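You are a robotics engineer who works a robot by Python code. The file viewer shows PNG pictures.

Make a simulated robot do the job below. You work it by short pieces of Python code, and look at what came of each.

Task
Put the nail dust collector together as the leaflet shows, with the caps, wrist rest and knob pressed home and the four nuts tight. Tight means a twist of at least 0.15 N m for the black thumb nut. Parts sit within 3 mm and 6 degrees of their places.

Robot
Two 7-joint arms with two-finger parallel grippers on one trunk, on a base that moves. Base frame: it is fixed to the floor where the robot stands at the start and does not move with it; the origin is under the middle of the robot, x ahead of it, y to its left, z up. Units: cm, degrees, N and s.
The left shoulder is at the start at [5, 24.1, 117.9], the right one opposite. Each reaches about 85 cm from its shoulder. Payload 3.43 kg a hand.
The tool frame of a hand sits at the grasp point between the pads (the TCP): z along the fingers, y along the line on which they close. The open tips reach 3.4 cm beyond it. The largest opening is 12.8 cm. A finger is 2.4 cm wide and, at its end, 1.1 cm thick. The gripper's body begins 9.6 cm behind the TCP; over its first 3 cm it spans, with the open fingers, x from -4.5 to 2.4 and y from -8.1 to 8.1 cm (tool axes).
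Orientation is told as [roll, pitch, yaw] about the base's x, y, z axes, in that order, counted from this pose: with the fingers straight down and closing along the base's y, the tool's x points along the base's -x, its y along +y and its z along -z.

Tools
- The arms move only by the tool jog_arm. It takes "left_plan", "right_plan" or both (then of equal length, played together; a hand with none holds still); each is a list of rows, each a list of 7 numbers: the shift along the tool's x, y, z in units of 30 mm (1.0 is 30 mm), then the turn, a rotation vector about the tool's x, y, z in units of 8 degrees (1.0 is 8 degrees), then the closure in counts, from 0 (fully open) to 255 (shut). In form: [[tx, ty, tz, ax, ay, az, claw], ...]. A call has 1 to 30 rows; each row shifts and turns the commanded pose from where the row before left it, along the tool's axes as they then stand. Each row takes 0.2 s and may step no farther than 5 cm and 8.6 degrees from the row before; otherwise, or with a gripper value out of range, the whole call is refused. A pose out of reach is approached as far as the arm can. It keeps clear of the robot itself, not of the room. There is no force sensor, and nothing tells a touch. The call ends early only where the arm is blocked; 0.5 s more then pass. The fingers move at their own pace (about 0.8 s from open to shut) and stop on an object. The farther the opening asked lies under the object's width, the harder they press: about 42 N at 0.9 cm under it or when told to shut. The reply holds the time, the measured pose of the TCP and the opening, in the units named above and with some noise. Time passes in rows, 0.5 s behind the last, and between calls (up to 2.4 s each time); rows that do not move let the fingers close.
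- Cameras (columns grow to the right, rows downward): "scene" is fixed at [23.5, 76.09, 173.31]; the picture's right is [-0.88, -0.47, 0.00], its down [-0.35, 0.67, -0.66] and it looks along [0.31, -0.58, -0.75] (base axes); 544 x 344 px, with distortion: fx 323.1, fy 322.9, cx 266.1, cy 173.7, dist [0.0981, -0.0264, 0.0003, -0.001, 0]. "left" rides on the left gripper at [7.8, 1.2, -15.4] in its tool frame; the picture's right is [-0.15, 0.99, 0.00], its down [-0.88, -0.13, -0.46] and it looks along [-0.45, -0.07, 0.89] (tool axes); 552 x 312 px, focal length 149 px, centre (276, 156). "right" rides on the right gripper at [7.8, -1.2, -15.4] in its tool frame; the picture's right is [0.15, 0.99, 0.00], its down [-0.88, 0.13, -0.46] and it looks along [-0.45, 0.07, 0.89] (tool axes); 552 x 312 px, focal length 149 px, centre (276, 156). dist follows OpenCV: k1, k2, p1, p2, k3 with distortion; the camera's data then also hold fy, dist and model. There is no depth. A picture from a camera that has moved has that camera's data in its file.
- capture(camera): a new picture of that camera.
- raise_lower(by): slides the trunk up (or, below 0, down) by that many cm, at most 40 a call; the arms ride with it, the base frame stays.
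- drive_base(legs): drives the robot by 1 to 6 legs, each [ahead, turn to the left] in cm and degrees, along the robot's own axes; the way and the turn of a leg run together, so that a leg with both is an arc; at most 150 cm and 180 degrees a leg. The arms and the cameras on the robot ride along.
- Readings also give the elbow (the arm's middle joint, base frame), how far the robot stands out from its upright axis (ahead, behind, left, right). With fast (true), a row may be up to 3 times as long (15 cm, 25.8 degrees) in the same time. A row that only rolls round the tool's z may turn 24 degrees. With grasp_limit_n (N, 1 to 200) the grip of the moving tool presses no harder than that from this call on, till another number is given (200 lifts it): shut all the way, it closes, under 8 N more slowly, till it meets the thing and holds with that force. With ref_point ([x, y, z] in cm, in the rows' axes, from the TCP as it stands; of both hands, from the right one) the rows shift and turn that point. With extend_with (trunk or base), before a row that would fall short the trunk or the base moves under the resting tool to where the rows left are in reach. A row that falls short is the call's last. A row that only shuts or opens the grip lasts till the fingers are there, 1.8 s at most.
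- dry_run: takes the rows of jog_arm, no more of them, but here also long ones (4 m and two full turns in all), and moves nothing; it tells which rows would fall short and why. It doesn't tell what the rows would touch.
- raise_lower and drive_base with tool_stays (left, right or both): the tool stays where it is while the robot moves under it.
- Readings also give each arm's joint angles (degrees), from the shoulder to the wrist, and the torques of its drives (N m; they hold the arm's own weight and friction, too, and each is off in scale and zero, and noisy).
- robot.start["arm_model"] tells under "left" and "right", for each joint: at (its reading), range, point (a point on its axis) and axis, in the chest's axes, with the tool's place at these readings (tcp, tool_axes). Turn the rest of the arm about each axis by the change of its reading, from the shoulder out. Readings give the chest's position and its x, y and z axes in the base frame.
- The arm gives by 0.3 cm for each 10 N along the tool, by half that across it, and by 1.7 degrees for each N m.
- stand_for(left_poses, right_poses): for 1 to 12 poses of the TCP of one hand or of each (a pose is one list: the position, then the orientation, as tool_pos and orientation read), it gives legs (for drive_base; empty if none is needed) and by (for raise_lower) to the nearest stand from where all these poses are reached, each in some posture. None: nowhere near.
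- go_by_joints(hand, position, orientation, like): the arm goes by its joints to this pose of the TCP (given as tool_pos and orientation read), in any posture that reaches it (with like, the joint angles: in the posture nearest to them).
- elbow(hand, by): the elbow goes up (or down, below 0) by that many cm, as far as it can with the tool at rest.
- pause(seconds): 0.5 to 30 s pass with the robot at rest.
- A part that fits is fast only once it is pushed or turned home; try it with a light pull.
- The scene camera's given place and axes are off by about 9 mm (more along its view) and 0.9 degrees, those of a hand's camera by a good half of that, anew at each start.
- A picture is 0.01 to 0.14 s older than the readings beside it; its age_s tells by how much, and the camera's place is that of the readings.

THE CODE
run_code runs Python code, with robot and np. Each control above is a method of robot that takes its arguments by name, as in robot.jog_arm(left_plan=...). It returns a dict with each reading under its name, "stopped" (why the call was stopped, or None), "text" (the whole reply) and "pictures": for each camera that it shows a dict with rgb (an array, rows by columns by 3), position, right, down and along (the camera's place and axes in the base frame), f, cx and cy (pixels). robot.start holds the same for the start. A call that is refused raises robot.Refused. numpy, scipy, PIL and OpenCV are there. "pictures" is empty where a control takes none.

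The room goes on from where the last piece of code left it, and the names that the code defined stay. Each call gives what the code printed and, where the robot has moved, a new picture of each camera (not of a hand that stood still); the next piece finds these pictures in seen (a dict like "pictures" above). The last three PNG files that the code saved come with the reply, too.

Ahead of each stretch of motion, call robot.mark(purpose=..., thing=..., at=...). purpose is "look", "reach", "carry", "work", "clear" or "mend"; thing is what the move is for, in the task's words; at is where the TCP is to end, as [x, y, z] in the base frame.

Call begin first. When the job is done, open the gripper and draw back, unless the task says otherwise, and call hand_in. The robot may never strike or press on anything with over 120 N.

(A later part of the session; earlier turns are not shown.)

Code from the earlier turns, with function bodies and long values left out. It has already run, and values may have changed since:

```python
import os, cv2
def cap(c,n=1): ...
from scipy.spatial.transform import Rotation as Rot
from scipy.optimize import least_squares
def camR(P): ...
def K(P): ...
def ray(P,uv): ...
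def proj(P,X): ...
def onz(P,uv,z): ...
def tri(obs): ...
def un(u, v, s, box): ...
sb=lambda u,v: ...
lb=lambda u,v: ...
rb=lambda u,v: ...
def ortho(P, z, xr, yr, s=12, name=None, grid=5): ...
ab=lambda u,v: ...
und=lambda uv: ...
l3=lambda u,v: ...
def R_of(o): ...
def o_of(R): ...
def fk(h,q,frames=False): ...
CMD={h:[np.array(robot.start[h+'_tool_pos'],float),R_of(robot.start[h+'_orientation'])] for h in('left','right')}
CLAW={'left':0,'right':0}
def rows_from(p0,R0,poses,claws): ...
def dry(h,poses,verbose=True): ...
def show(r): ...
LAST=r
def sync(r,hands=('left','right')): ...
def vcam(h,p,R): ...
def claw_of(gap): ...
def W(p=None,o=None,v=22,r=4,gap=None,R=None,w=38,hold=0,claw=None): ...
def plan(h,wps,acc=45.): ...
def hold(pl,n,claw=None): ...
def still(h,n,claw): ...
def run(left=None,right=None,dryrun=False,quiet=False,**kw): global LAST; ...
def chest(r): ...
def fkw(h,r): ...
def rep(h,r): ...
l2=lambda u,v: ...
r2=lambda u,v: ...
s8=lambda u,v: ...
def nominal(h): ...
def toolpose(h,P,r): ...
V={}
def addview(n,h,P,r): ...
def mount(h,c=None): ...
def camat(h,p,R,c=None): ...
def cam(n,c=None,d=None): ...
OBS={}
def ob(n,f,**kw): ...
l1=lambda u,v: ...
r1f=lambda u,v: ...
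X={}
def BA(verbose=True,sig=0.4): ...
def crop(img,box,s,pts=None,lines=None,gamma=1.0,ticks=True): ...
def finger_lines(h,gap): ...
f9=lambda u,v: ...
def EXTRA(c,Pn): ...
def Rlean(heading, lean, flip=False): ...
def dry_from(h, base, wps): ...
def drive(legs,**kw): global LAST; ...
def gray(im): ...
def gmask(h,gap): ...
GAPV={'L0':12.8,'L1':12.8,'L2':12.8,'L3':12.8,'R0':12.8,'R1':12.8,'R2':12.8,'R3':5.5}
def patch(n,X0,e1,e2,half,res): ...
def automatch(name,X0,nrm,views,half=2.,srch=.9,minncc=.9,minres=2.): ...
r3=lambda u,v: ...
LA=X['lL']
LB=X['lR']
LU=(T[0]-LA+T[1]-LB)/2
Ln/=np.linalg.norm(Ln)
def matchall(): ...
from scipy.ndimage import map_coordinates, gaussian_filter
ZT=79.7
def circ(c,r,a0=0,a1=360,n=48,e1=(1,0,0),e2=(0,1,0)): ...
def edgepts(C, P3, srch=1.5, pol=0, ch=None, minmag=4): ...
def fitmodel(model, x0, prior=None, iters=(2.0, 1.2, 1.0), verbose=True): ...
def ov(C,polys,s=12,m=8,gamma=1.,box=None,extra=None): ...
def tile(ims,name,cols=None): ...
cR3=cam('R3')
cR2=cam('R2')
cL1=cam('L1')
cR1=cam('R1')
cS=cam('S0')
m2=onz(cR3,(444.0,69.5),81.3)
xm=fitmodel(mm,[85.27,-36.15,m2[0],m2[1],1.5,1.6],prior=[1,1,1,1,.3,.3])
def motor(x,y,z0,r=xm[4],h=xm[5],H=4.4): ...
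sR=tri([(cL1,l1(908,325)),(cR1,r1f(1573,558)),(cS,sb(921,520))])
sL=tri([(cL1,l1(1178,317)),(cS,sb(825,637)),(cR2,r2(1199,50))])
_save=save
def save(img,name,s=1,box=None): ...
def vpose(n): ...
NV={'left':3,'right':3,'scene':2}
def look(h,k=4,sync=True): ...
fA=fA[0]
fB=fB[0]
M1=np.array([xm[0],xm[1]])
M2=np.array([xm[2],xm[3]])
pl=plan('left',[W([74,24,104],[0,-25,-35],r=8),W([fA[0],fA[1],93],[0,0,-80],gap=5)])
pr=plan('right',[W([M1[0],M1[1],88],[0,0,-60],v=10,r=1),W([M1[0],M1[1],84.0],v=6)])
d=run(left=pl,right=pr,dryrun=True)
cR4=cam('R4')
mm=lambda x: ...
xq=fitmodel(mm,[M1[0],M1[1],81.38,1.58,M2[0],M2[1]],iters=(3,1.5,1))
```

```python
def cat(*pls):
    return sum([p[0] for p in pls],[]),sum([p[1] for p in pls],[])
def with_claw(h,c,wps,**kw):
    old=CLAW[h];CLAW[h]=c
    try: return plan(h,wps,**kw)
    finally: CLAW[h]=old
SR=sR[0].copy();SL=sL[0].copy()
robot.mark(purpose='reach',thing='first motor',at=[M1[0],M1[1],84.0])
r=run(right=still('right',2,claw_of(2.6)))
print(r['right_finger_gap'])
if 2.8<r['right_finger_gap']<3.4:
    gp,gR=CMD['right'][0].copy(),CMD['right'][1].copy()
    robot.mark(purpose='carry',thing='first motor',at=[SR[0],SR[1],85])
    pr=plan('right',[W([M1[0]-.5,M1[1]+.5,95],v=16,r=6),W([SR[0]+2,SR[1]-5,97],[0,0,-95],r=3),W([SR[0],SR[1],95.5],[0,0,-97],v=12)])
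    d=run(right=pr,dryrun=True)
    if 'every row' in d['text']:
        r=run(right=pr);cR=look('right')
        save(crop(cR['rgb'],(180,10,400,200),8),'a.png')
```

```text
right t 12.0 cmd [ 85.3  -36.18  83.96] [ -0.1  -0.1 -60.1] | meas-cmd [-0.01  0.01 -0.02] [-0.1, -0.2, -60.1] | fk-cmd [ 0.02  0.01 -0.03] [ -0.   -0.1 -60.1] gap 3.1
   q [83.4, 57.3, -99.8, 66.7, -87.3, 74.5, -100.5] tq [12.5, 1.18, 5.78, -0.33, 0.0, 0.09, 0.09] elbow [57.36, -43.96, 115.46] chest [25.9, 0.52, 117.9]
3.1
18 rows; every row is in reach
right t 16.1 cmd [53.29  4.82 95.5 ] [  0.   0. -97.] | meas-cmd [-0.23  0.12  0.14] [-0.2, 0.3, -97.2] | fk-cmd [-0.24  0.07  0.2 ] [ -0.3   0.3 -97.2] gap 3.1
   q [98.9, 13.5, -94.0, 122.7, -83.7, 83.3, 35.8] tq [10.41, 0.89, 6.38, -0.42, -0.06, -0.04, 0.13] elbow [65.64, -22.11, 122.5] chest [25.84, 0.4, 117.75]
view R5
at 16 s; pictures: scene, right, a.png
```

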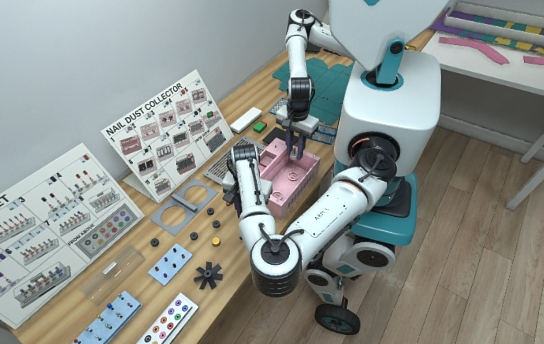

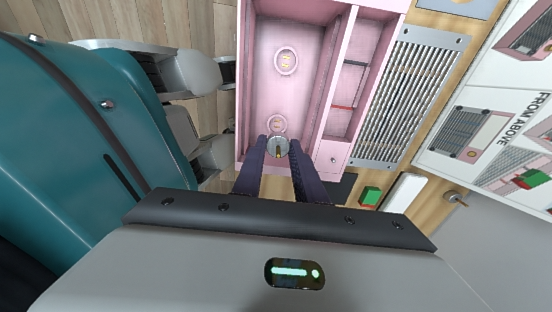

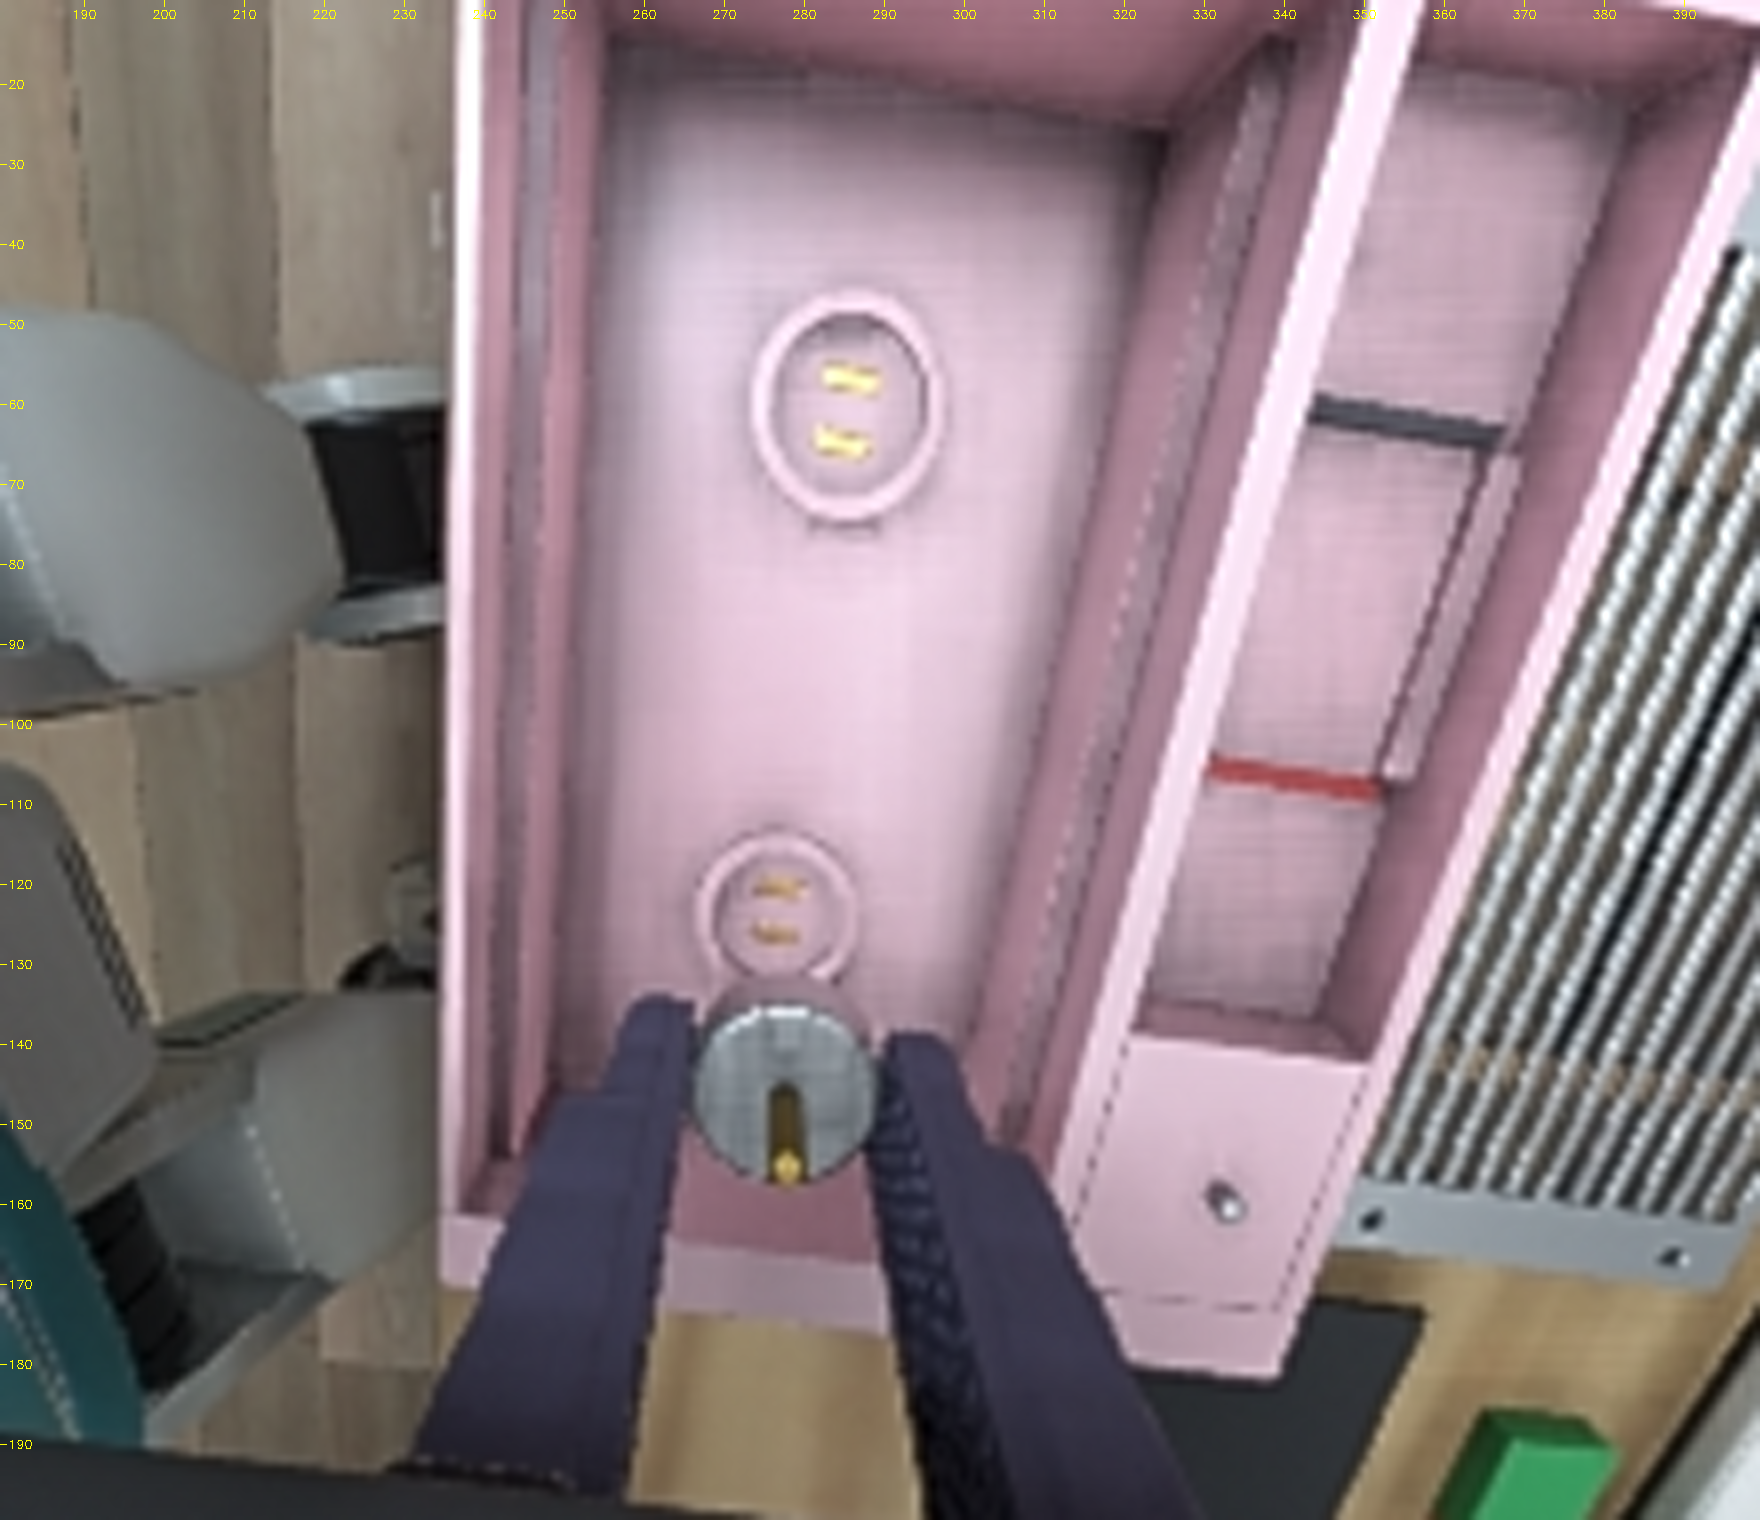

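```python
r5=lambda u,v:un(u,v,8,(180,10))
ob('R5',r5,hFR=(441,1283),hBR=(1278,1380),cN=(1131,1034),cF=(1371,1061),ks=(1229,1208),ghNR=(1372,1220),ghFR=(1672,1258),gFR=(1721,1292),pFL=(1425,1309),sR=(777,911),sL=(846,411))
ob('L1',l1,sR=(908,325),sL=(1178,317));ob('R1',r1f,sR=(1573,558));ob('S0',sb,sR=(921,520));ob('R2',r2,sL=(1199,50))
cL4=cam('L4')
save(crop(cL4['rgb'],(300,0,520,215),8,pts=[proj(cL4,X[k]) for k in('n1','n2','n3','n4','cap1','cap2','bNR','bFR','bNL','bFL','gNL','gFL','ghNL','ghFL','lL')]),'a.png')
```

```text
at 16 s; pictures: a.png
```

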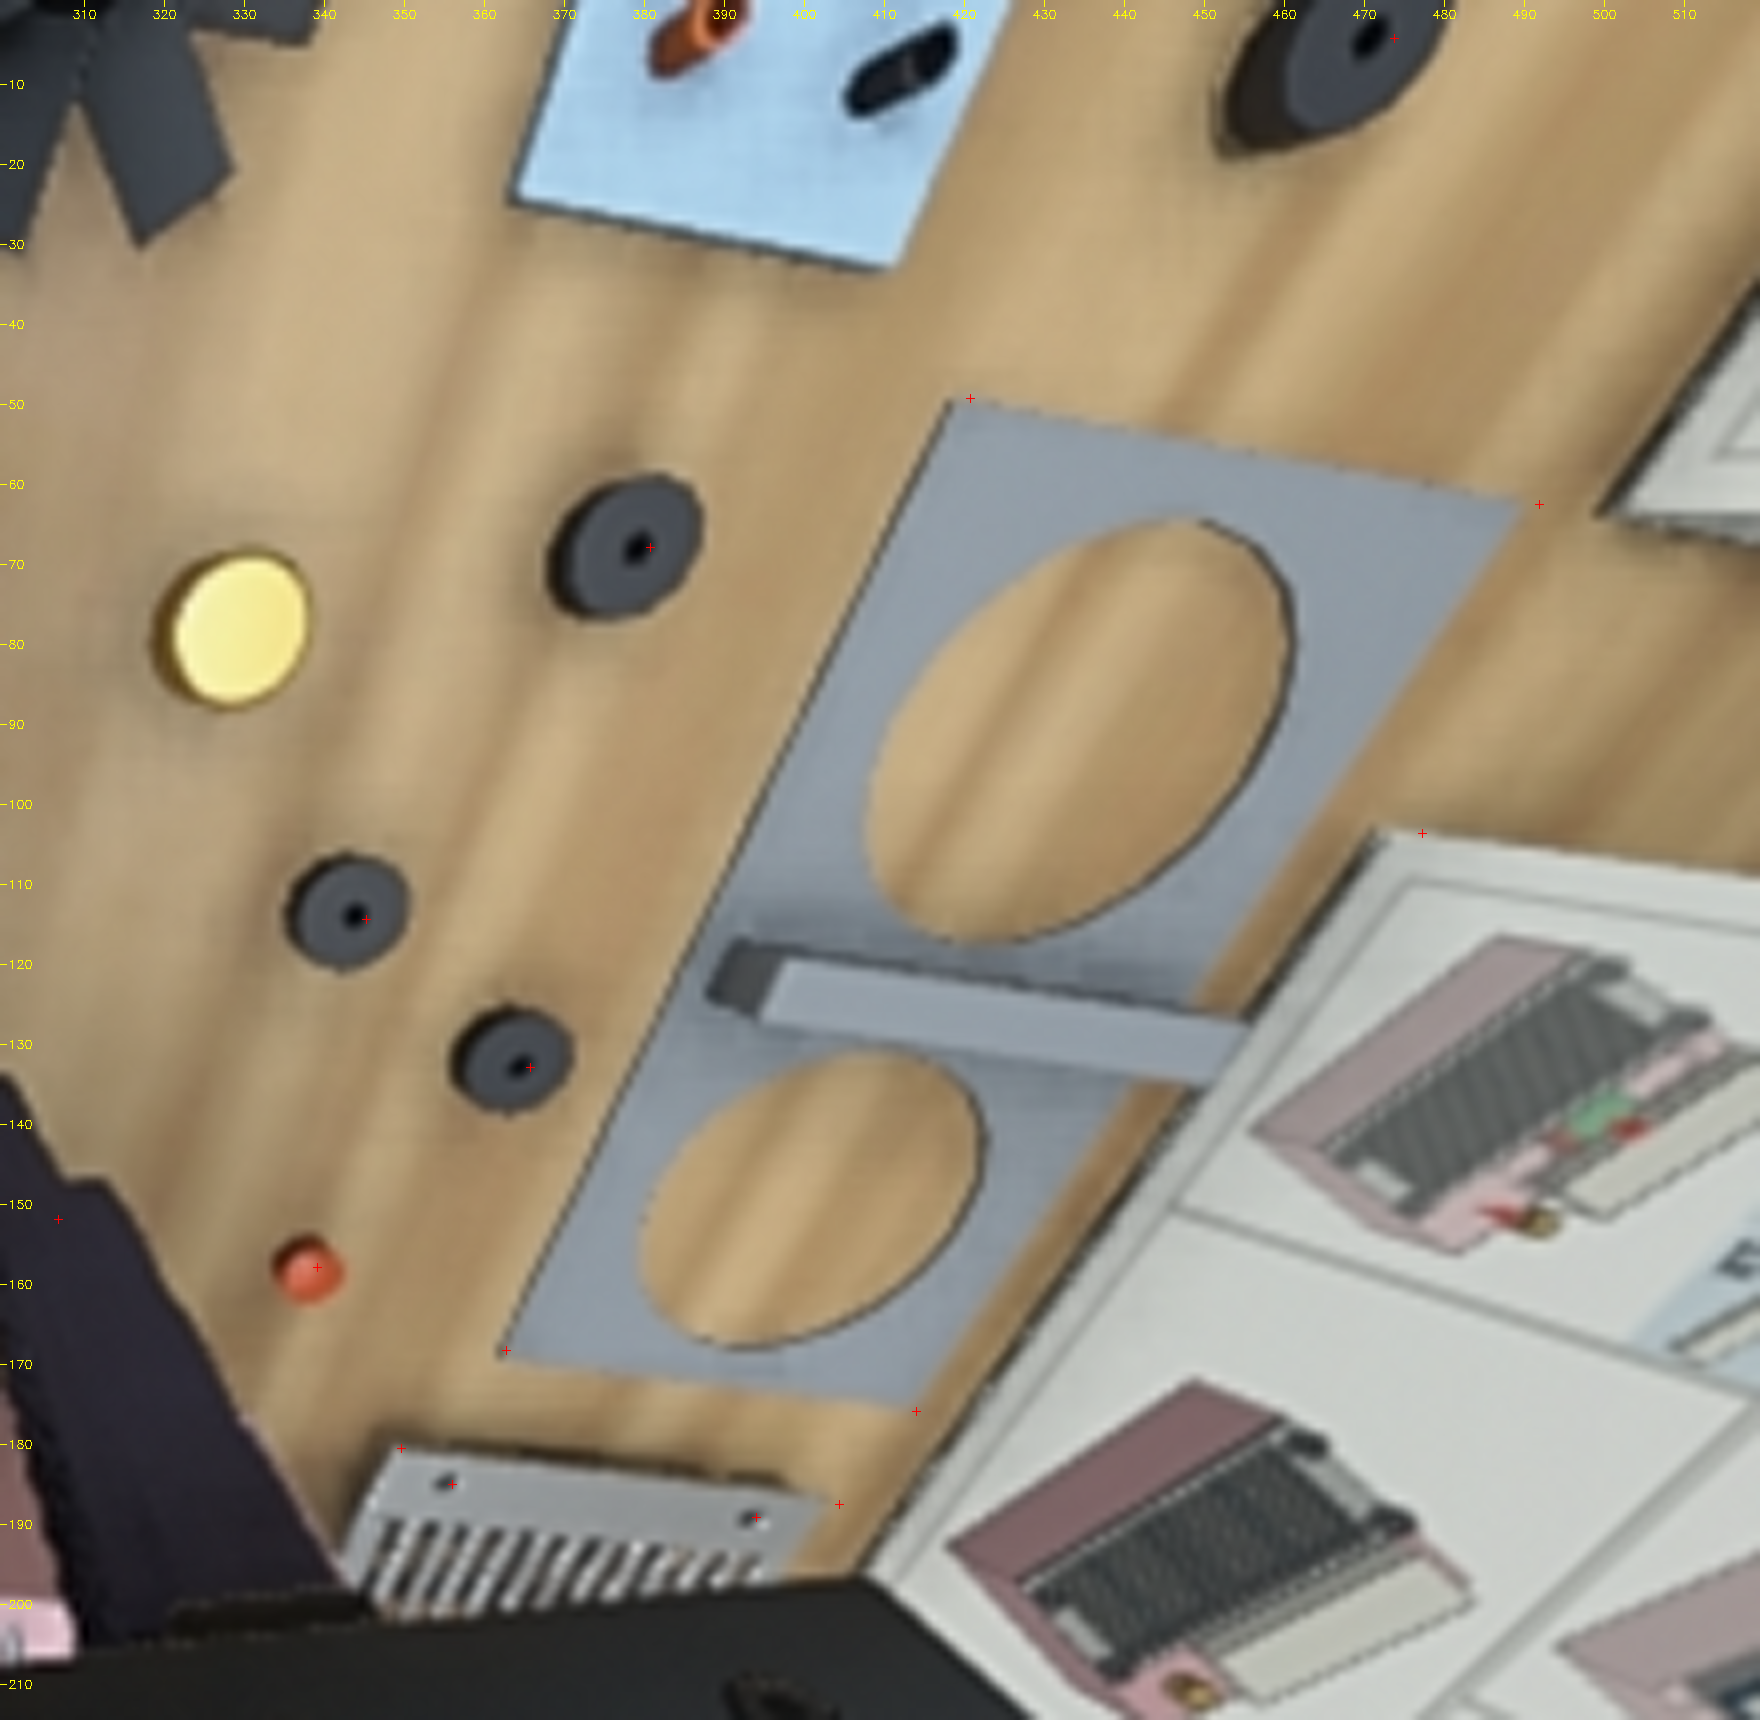

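```python
l4=lambda u,v:un(u,v,8,(300,0))
ob('L4',l4,n4=(1368,40),n3=(637,548),n2=(354,915),n1=(519,1067),bNL=(953,398),bFL=(1525,505),bNR=(502,1358),bFR=(906,1410),gNL=(397,1448),gFL=(826,1502),ghNL=(444,1482),ghFL=(749,1519),lL=(1384,828))
OBS['lL'].pop('S0',None);OBS['lR'].pop('S0',None)
for k in list(OBS):
    if k.startswith('lf'): del OBS[k]
for i,a in enumerate(np.linspace(.09,.91,7)):
    for j,b in enumerate(np.linspace(.12,.92,5)):
        automatch('lf%d%d'%(i,j),LA+a*(LB-LA)+b*LU,Ln,['S0','L2','L3','L4','R2','R5'],half=2.2,srch=1.2,minncc=.85,minres=1.5)
BA(False)
for k in('hFR','hFL','hBL','hBR','sR','sL','ks','cN','cF','m1','bNR','bNL','bFR','bFL','tF','n1','n2','n3','n4'):print(k,X[k])
print({n:V[n]['d'] for n in V})
```

```text
left [-0.18  0.08  0.78 -0.22 -0.17 -0.34] +- [0.04 0.04 0.05 0.08 0.09 0.06]
right [-0.29 -0.1   0.05  0.04  0.58  0.2 ] +- [0.05 0.05 0.06 0.08 0.09 0.06]
scene [-0.59  1.3  -0.05  0.87 -0.71  0.68] +- [0.31 0.26 0.33 0.14 0.18 0.09]
pNR [ 59.8  -14.85  81.26] {'L0': 1.5}
rms 0.3211862951368408 cost 195.26195546666872 n 352
hFR [45.75 -1.67 88.23]
hFL [48.58 23.71 88.52]
hBL [67.63 21.66 88.54]
hBR [64.83 -3.75 88.57]
sR [53.11  4.91 80.76]
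sL [54.33 15.88 80.62]
ks [62.54  1.08 89.28]
cN [60.23  4.61 88.46]
cF [65.01  4.1  88.59]
m1 [ 85.22 -36.13  81.19]
bNR [74.17 23.58 79.97]
bNL [76.57 45.21 79.95]
bFR [85.99 22.18 80.23]
bFL [88.48 43.82 80.25]
tF [ 65.29 -31.15  79.72]
n1 [71.44 32.13 81.22]
n2 [66.8  35.42 81.17]
n3 [70.55 42.48 81.23]
n4 [80.11 49.96 81.28]
{'S0': array([0., 0., 0., 0., 0., 0.]), 'L0': array([ 0.04, -0.  ,  0.03, -0.01, -0.05,  0.02]), 'R0': array([ 0.01, -0.  , -0.  , -0.  , -0.01,  0.01]), 'L1': array([-0.03, -0.  , -0.  ,  0.01,  0.02,  0.02]), 'R1': array([-0.  ,  0.01,  0.01, -0.01,  0.  , -0.01]), 'L2': array([-0.01,  0.04,  0.01,  0.01,  0.01,  0.  ]), 'R2': array([-0.02, -0.08, -0.  , -0.04,  0.02, -0.04]), 'L3': array([-0.05, -0.01, -0.05,  0.01,  0.02, -0.01]), 'R3': array([-0.01,  0.02, -0.01,  0.02,  0.  , -0.  ]), 'R4': array([-0.,  0.,  0.,  0.,  0., -0.]), 'L4': array([-0.  , -0.01, -0.  ,  0.01, -0.  , -0.01]), 'R5': array([ 0.09,  0.04,  0.02, -0.  , -0.05,  0.05])}
at 16 s; pictures: none, as the robot has not moved
```

```python
def tcam(n):
    C=camat(V[n]['h'],np.zeros(3),np.eye(3));C['rgb']=V[n]['rgb'];return C
cR5=cam('R5');cR2=cam('R2');CMD['right']=list(vpose('R5'))
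def ringm(x):
    return [(cR5,circ([x[0],x[1],x[4]],x[5],-30,200),dict(pol=1)),(cR5,circ([x[0],x[1],x[4]],x[6],-30,200),dict(pol=-1)),
            (cR5,circ([x[2],x[3],x[4]],x[5]),dict(pol=1)),(cR5,circ([x[2],x[3],x[4]],x[6]),dict(pol=-1)),
            (cR2,circ([x[2],x[3],x[4]],x[5],20,120,20),dict(pol=1)),(cR2,circ([x[2],x[3],x[4]],x[6],-110,0,20),dict(pol=-1)),
            (cR2,circ([x[2],x[3],x[7]],x[5],20,120,20),dict(pol=-1)),(cR2,circ([x[2],x[3],x[7]],x[6],-110,0,20),dict(pol=1))]
print(proj(cR5,circ([0,0,0],1)[:1]+X['sL']),proj(cR5,circ([0,0,0],1)[5:6]+X['sL']))
xr=fitmodel(ringm,[*X['sR'][:2],*X['sL'][:2],81.2,1.68,2.05,80.6],iters=(1.5,1,.8))
T5=tcam('R5');T4=tcam('R4')
zt=vpose('R4')[0][2]-81.4;print('top in tool z',zt)
xh=fitmodel(lambda x:[(T5,circ([x[0],x[1],zt],x[2]),dict(ch=(-1,1,0)))],[0,0,1.58])
tile([ov(cR5,[m[1] for m in ringm(xr)[:2]],16),ov(cR5,[m[1] for m in ringm(xr)[2:4]],16),ov(cR2,[m[1] for m in ringm(xr)[4:]],16),ov(T5,[circ([xh[0],xh[1],zt],xh[2]),circ([xh[0],xh[1],zt+1.7],xh[2]),circ([xh[0],xh[1],zt-2.7],.25)],16)],'a.png',2)
```

```text
[290.85  61.16] [289.82  56.88]
fit [53.446, 4.864, 54.221, 15.735, 80.64, 1.76, 2.055, 81.303] med res 0.26 n 176
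top in tool z 2.556509882503292
fit [0.065, 0.02, 1.556] med res 0.25 n 34
at 16 s; pictures: a.png
```

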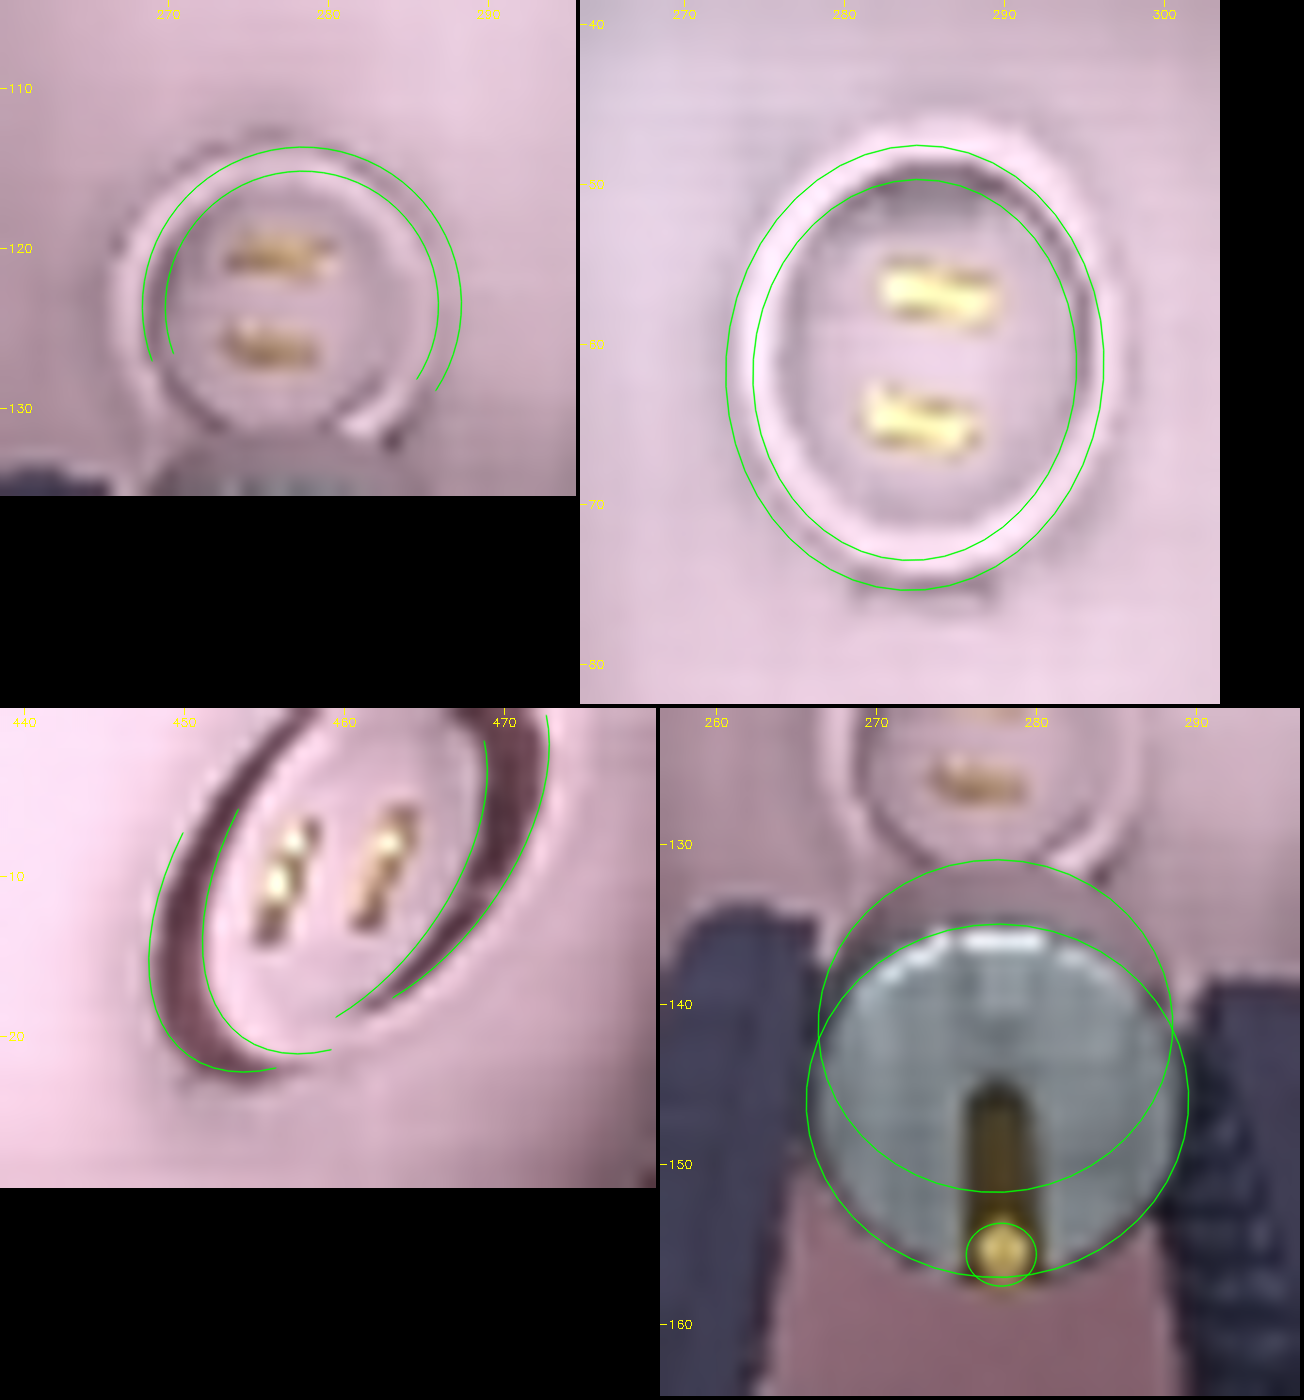

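```python
rm0=ringm
ringm=lambda x:[(a,b,dict(pol=-c['pol'])) for a,b,c in rm0(x)]
xr=fitmodel(ringm,[*X['sR'][:2],*X['sL'][:2],81.25,1.68,2.05,80.6],iters=(1.2,1,.8))
tile([ov(cR5,[m[1] for m in ringm(xr)[:2]],12),ov(cR5,[m[1] for m in ringm(xr)[2:4]],12),ov(cR2,[m[1] for m in ringm(xr)[4:]],12)],'a.png')
print(np.linalg.norm(xr[:2]-xr[2:4]))
def tcp_for(R,inhand,target): return np.array(target,float)-R@np.array(inhand,float)
if abs(xr[4]-xr[7]-.65)<.25 and np.linalg.norm(xr[:2]-X['sR'][:2])<.3:
    Rg=R_of([0,0,-97]);mb=np.array([xh[0],xh[1],zt+1.7])
    p=tcp_for(Rg,mb,[xr[0],xr[1],xr[4]+1.0]);print(p)
    r=run(right=plan('right',[W(p+[0,0,4],R=Rg,v=14,r=1),W(p,v=8)]));cR=look('right')
    tile([ov(cR,[circ([xr[0],xr[1],xr[4]],xr[5]),circ([xr[0],xr[1],xr[4]],xr[6])],16,m=14),crop(cR['rgb'],(250,115,305,170),16)],'b.png')
```

```text
fit [53.086, 4.899, 54.37, 15.889, 81.215, 1.682, 2.039, 80.567] med res 0.10 n 270
11.064383319087684
[53.06  4.84 86.47]
right t 17.8 cmd [53.06  4.84 86.47] [  0.   0. -97.] | meas-cmd [ 0.09 -0.15 -0.15] [0.1, -0.3, -96.6] | fk-cmd [ 0.13 -0.09 -0.05] [  0.1  -0.3 -96.5] gap 3.1
   q [90.0, 11.4, -106.1, 120.5, -98.2, 76.5, 36.6] tq [10.47, -0.27, 5.86, 0.38, -0.04, 0.06, 0.09] elbow [66.06, -21.44, 117.55] chest [25.9, 0.47, 118.02]
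view R6
at 18 s; pictures: scene, right, a.png, b.png
```

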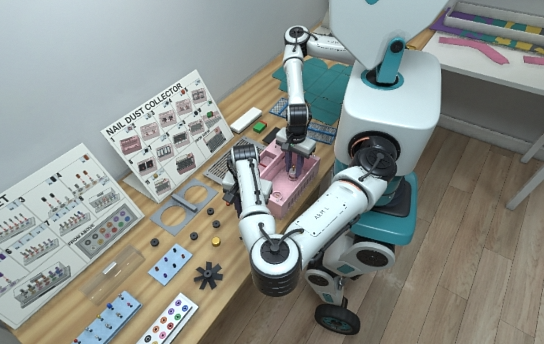

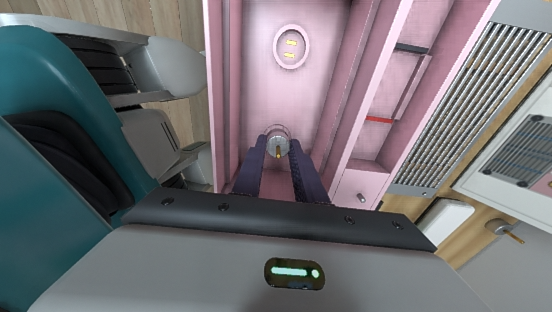

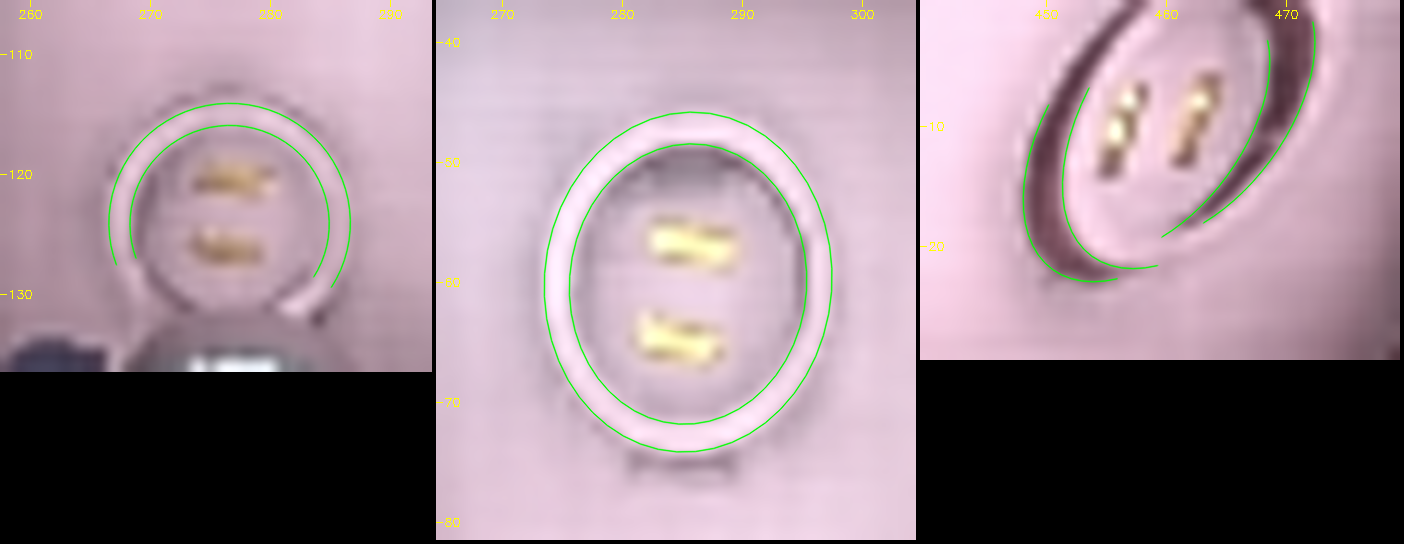

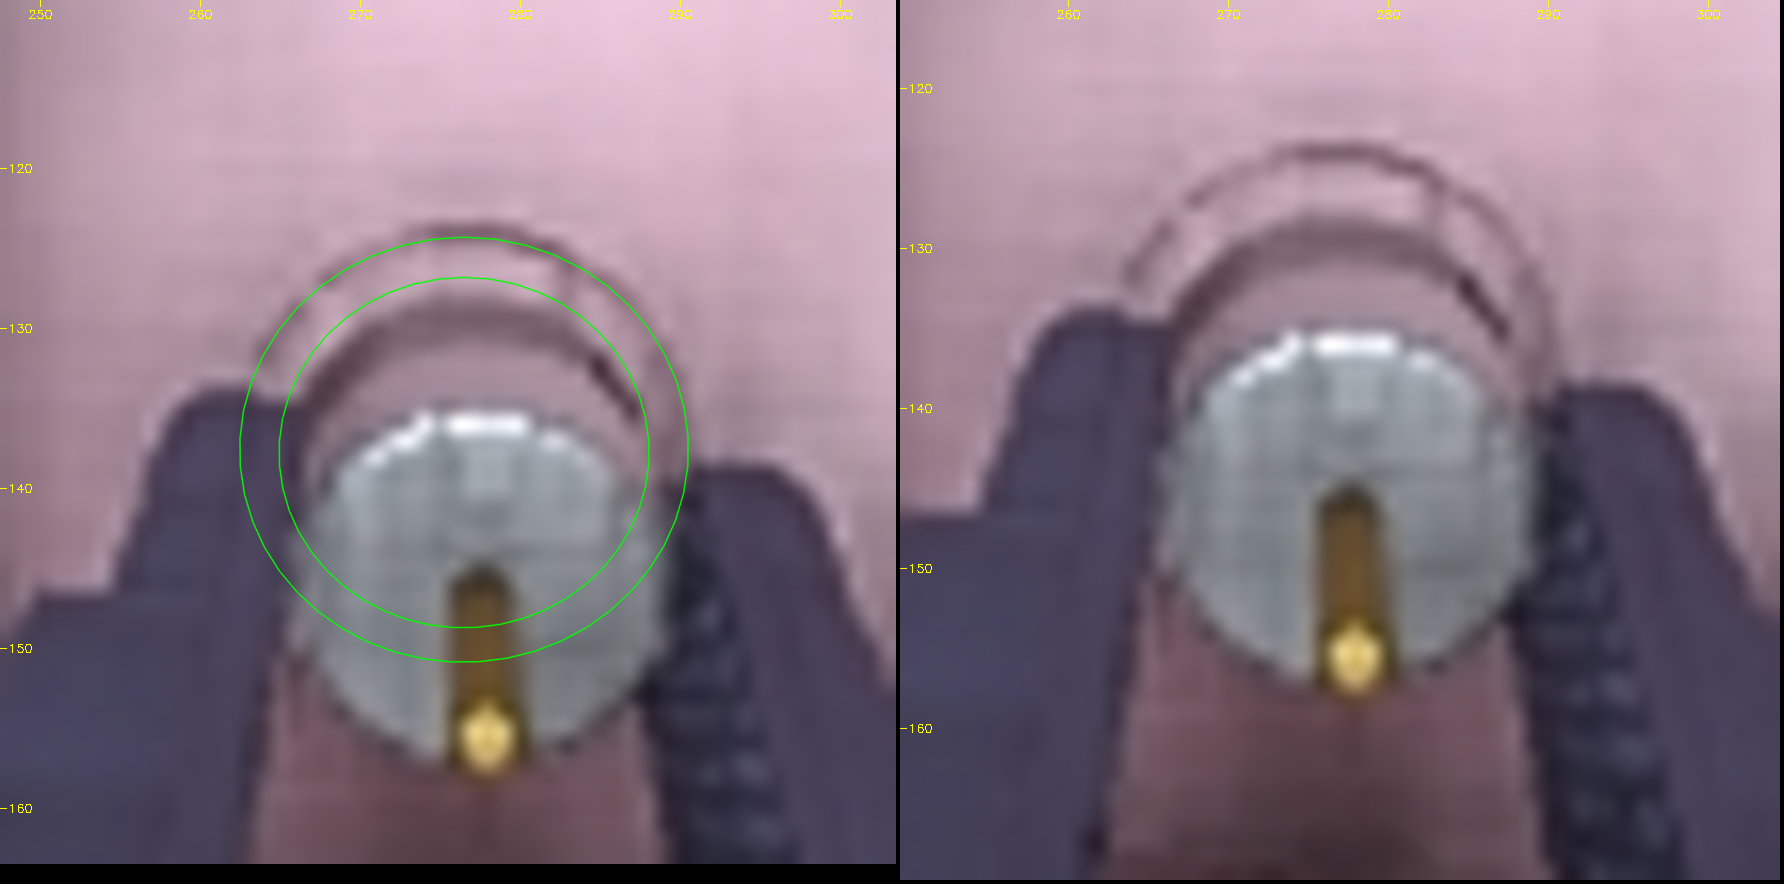

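```python
cR6=cam('R6')
x6=fitmodel(lambda x:[(cR6,circ([x[0],x[1],x[4]],x[6],15,150),dict(pol=1)),(cR6,circ([x[2],x[3],x[4]],x[5]),dict(pol=-1)),(cR6,circ([x[2],x[3],x[4]],x[6]),dict(pol=1))],xr[:7],prior=[1,1,1,1,.001,.05,.05],iters=(1.5,1,.8))
print(x6[:2]-xr[:2],x6[2:4]-xr[2:4])
tgt=(x6[:2]+xr[:2])/2
Rg=CMD['right'][1];Rg=R_of([0,0,o_of(Rg)[2]])
p=tcp_for(Rg,mb,[tgt[0],tgt[1],80.6]);print(p,CMD['right'][0])
r=run(right=plan('right',[W(p+[0,0,1.1],R=Rg,v=3,r=0),W(p,v=2.5)]));cR=look('right',sync=False)
tile([ov(cR,[circ([xr[0],xr[1],xr[4]],xr[6])],14,m=14),crop(cR['rgb'],(250,115,305,170),14)],'b.png')
```

```text
fit [53.073, 4.753, 54.336, 15.75, 81.215, 1.66, 2.066] med res 0.17 n 142
[-0.01 -0.15] [-0.03 -0.14]
[53.05  4.76 84.86] [53.19  4.68 86.4 ]
right t 19.0 cmd [53.05  4.76 84.86] [  0.    0.  -96.6] | meas-cmd [-0.1   0.06  0.08] [-0.2, 0.1, -96.6] | fk-cmd [-0.01 -0.02  0.04] [ -0.2   0.1 -96.6] gap 3.1
   q [88.2, 11.4, -107.7, 120.0, -100.7, 75.2, 36.9] tq [10.4, -0.37, 5.75, 0.55, -0.06, 0.07, 0.02] elbow [66.29, -21.2, 116.45] chest [25.89, 0.47, 118.02]
view R7
at 19 s; pictures: scene, right, b.png
```

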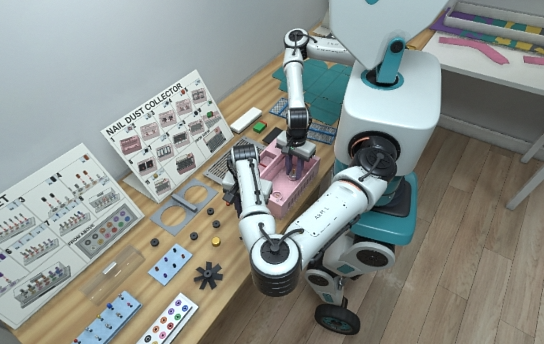

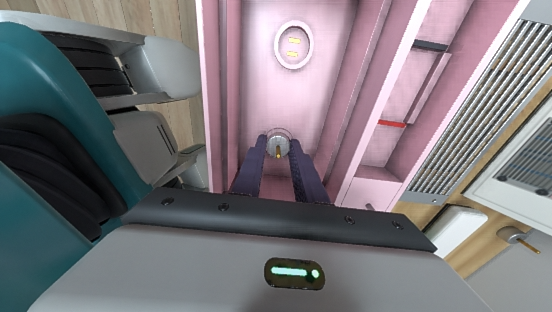

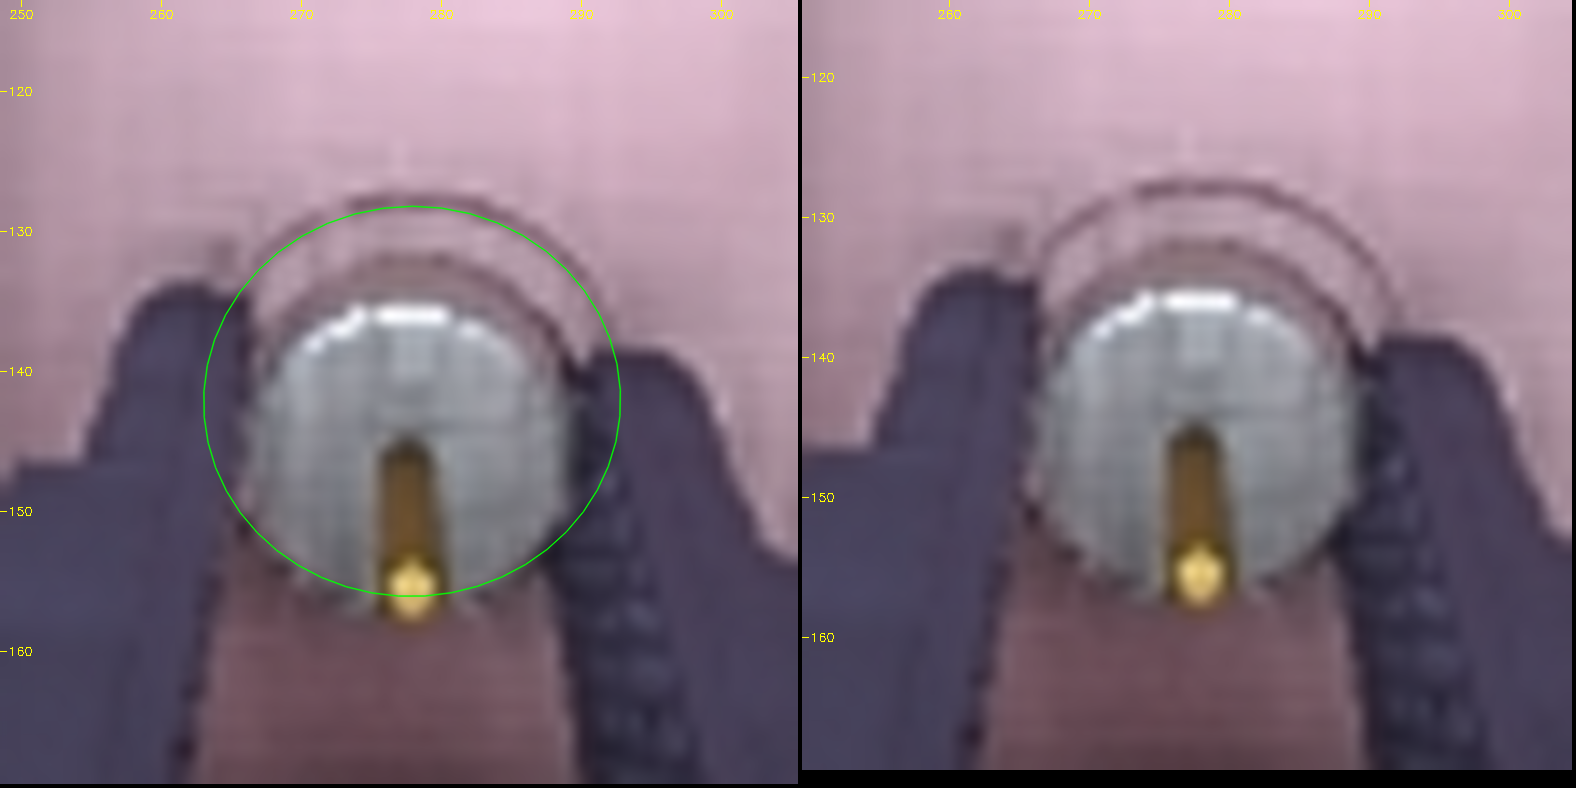

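```python
def boxpts(x0,x1,y0,y1,z0,z1,n=4): return np.array([[x,y,z] for x in np.linspace(x0,x1,n) for y in np.linspace(y0,y1,n) for z in np.linspace(z0,z1,n)])
def gpts(h,gap):
    s=1 if h=='left' else -1
    return np.vstack([boxpts(-4.5,2.4,-8.1,8.1,-12.6,-9.6),boxpts(-4.8,3.5,-7.5,7.5,-17,-12.6),boxpts(-4.5,4.5,-4.5,4.5,-28,-17),boxpts(5.5,10.8,s*1.2-2.6,s*1.2+2.6,-19,-14),
      boxpts(-1.2,1.2,gap/2,gap/2+1.1,1,3.4,2),boxpts(-1.2,1.2,-gap/2-1.1,-gap/2,1,3.4,2),boxpts(-1.4,1.4,gap/2,gap/2+2.6,-9.6,0,3),boxpts(-1.4,1.4,-gap/2-2.6,-gap/2,-9.6,0,3)])
cR4=cam('R4');cR3=cam('R3')
w1=onz(cR3,r3(1500,445),ZT);w2=onz(cR3,r3(915,860),ZT);print('table back edge',w1,w2)
wn=np.array([-(w1-w2)[1],(w1-w2)[0],0]);wn/=np.linalg.norm(wn);wn*=-np.sign(wn[0])
ls=-np.array([0.114,0.9935,0]);lp=X['lR']
def clear2(p,R,gap=5):
    Q=gpts('right',gap)@R.T+p;return ((Q-w1)@wn).min().round(1),((Q-lp)@ls).min().round(1),Q[:,2].min().round(2)
M2=np.array([xq[4],xq[5]])
def lean_grasp(c,hd,ln,zlow,fwd=.45):
    R=Rlean(hd,ln,True);d=np.array([np.cos(np.radians(hd)),np.sin(np.radians(hd)),0])
    low=np.array([c[0],c[1],zlow])-fwd*d;return low-R@np.array([-1.15,0,3.4]),R
for hd,ln in[(25,27),(32,30),(35,30),(38,32),(30,25)]:
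    p,R=lean_grasp(M2,hd,ln,ZT+.8);print(hd,ln,p,clear2(p,R),clear2(p-6*R[:,2],R))
pg,Rg2=lean_grasp(M2,35,30,ZT+.8)
CMD['right']=[CMD['right'][0],CMD['right'][1]]
up=CMD['right'][0]+[0,0,11.5]
pr=cat(still('right',2,claw_of(5)),with_claw('right',claw_of(5),[W(up,v=16,r=4),W([76,-14,99],R=Rlean(55,14,True),r=10),W(pg-7*Rg2[:,2],R=Rg2)]))
print([clear2(p,R)[:2] for p,R in pr[0][-8:]])
d=run(right=pr,dryrun=True);run(right=cat(pr,([(pg,Rg2)],[150])),dryrun=True)
```

```text
table back edge [104.62 -12.63  79.7 ] [101.7 -36.4  79.7]
25 27 [ 98.86 -13.7   84.05] (np.float64(1.5), np.float64(2.2), np.float64(80.48)) (np.float64(3.8), np.float64(3.6), np.float64(85.82))
32 30 [ 98.76 -13.9   84.02] (np.float64(1.3), np.float64(3.4), np.float64(80.47)) (np.float64(3.6), np.float64(5.3), np.float64(85.67))
35 30 [ 98.79 -13.95  84.02] (np.float64(1.2), np.float64(3.6), np.float64(80.47)) (np.float64(3.4), np.float64(5.6), np.float64(85.67))
38 32 [ 98.73 -14.08  83.99] (np.float64(1.1), np.float64(3.8), np.float64(80.47)) (np.float64(3.4), np.float64(6.0), np.float64(85.56))
30 25 [ 99.   -13.71  84.07] (np.float64(1.3), np.float64(2.5), np.float64(80.48)) (np.float64(3.3), np.float64(4.1), np.float64(85.92))
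[(np.float64(24.2), np.float64(-0.4)), (np.float64(20.5), np.float64(1.6)), (np.float64(17.1), np.float64(3.3)), (np.float64(13.7), np.float64(4.3)), (np.float64(10.5), np.float64(4.9)), (np.float64(7.0), np.float64(5.6)), (np.float64(4.6), np.float64(5.9)), (np.float64(3.8), np.float64(5.9))]
19 rows; every row is in reach
20 rows; every row is in reach
at 19 s; pictures: scene
```

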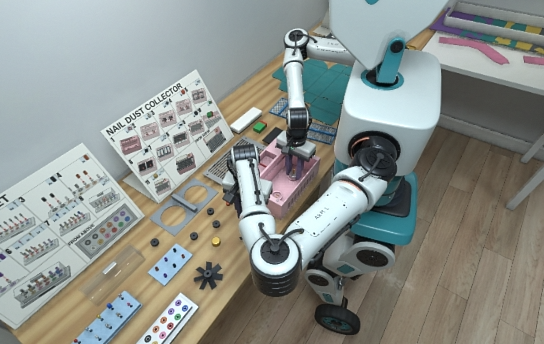

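```python
pg,Rg2=lean_grasp(M2,29,32,ZT+.8);print(pg,clear2(pg,Rg2))
robot.mark(purpose='clear',thing='first motor',at=list(up))
r=run(right=cat(still('right',2,claw_of(5))),quiet=True)
cRa=look('right',sync=False);CMD['right']=list(vpose(cRa['name']))
robot.mark(purpose='reach',thing='second motor',at=list(pg))
pr=plan('right',[W(up,v=16,r=4),W([76,-14,99],R=Rlean(52,15,True),r=10),W(pg-7*Rg2[:,2],R=Rg2)])
r=run(right=pr);cR=look('right')
xq2=fitmodel(lambda x:[(cR,circ([x[0],x[1],81.38],x[2]),dict(ch=(-1,0,1)))],[M2[0],M2[1],1.6],iters=(3,1.5,1))
tile([crop(cRa['rgb'],(250,115,305,170),14),ov(cR,motor(xq2[0],xq2[1],ZT),14,m=16)],'b.png')
```

```text
[ 98.62 -13.91  83.99] (np.float64(1.4), np.float64(3.3), np.float64(80.47))
view R8
right t 23.8 cmd [ 95.37 -15.71  89.93] [   0.   32. -151.] | meas-cmd [-0.06  0.01  0.03] [0.0, 31.9, -150.9] | fk-cmd [-0.1   0.21  0.15] [   0.1   32.1 -150.7] gap 5.0
   q [85.4, 47.2, -96.6, 78.0, -99.5, 48.4, 15.7] tq [14.31, 1.15, 6.85, 0.22, -0.24, -0.59, 0.14] elbow [61.0, -39.94, 115.43] chest [25.85, 0.56, 117.56]
view R9
fit [99.606, -13.054, 1.62] med res 0.11 n 48
at 24 s; pictures: scene, right, b.png
```

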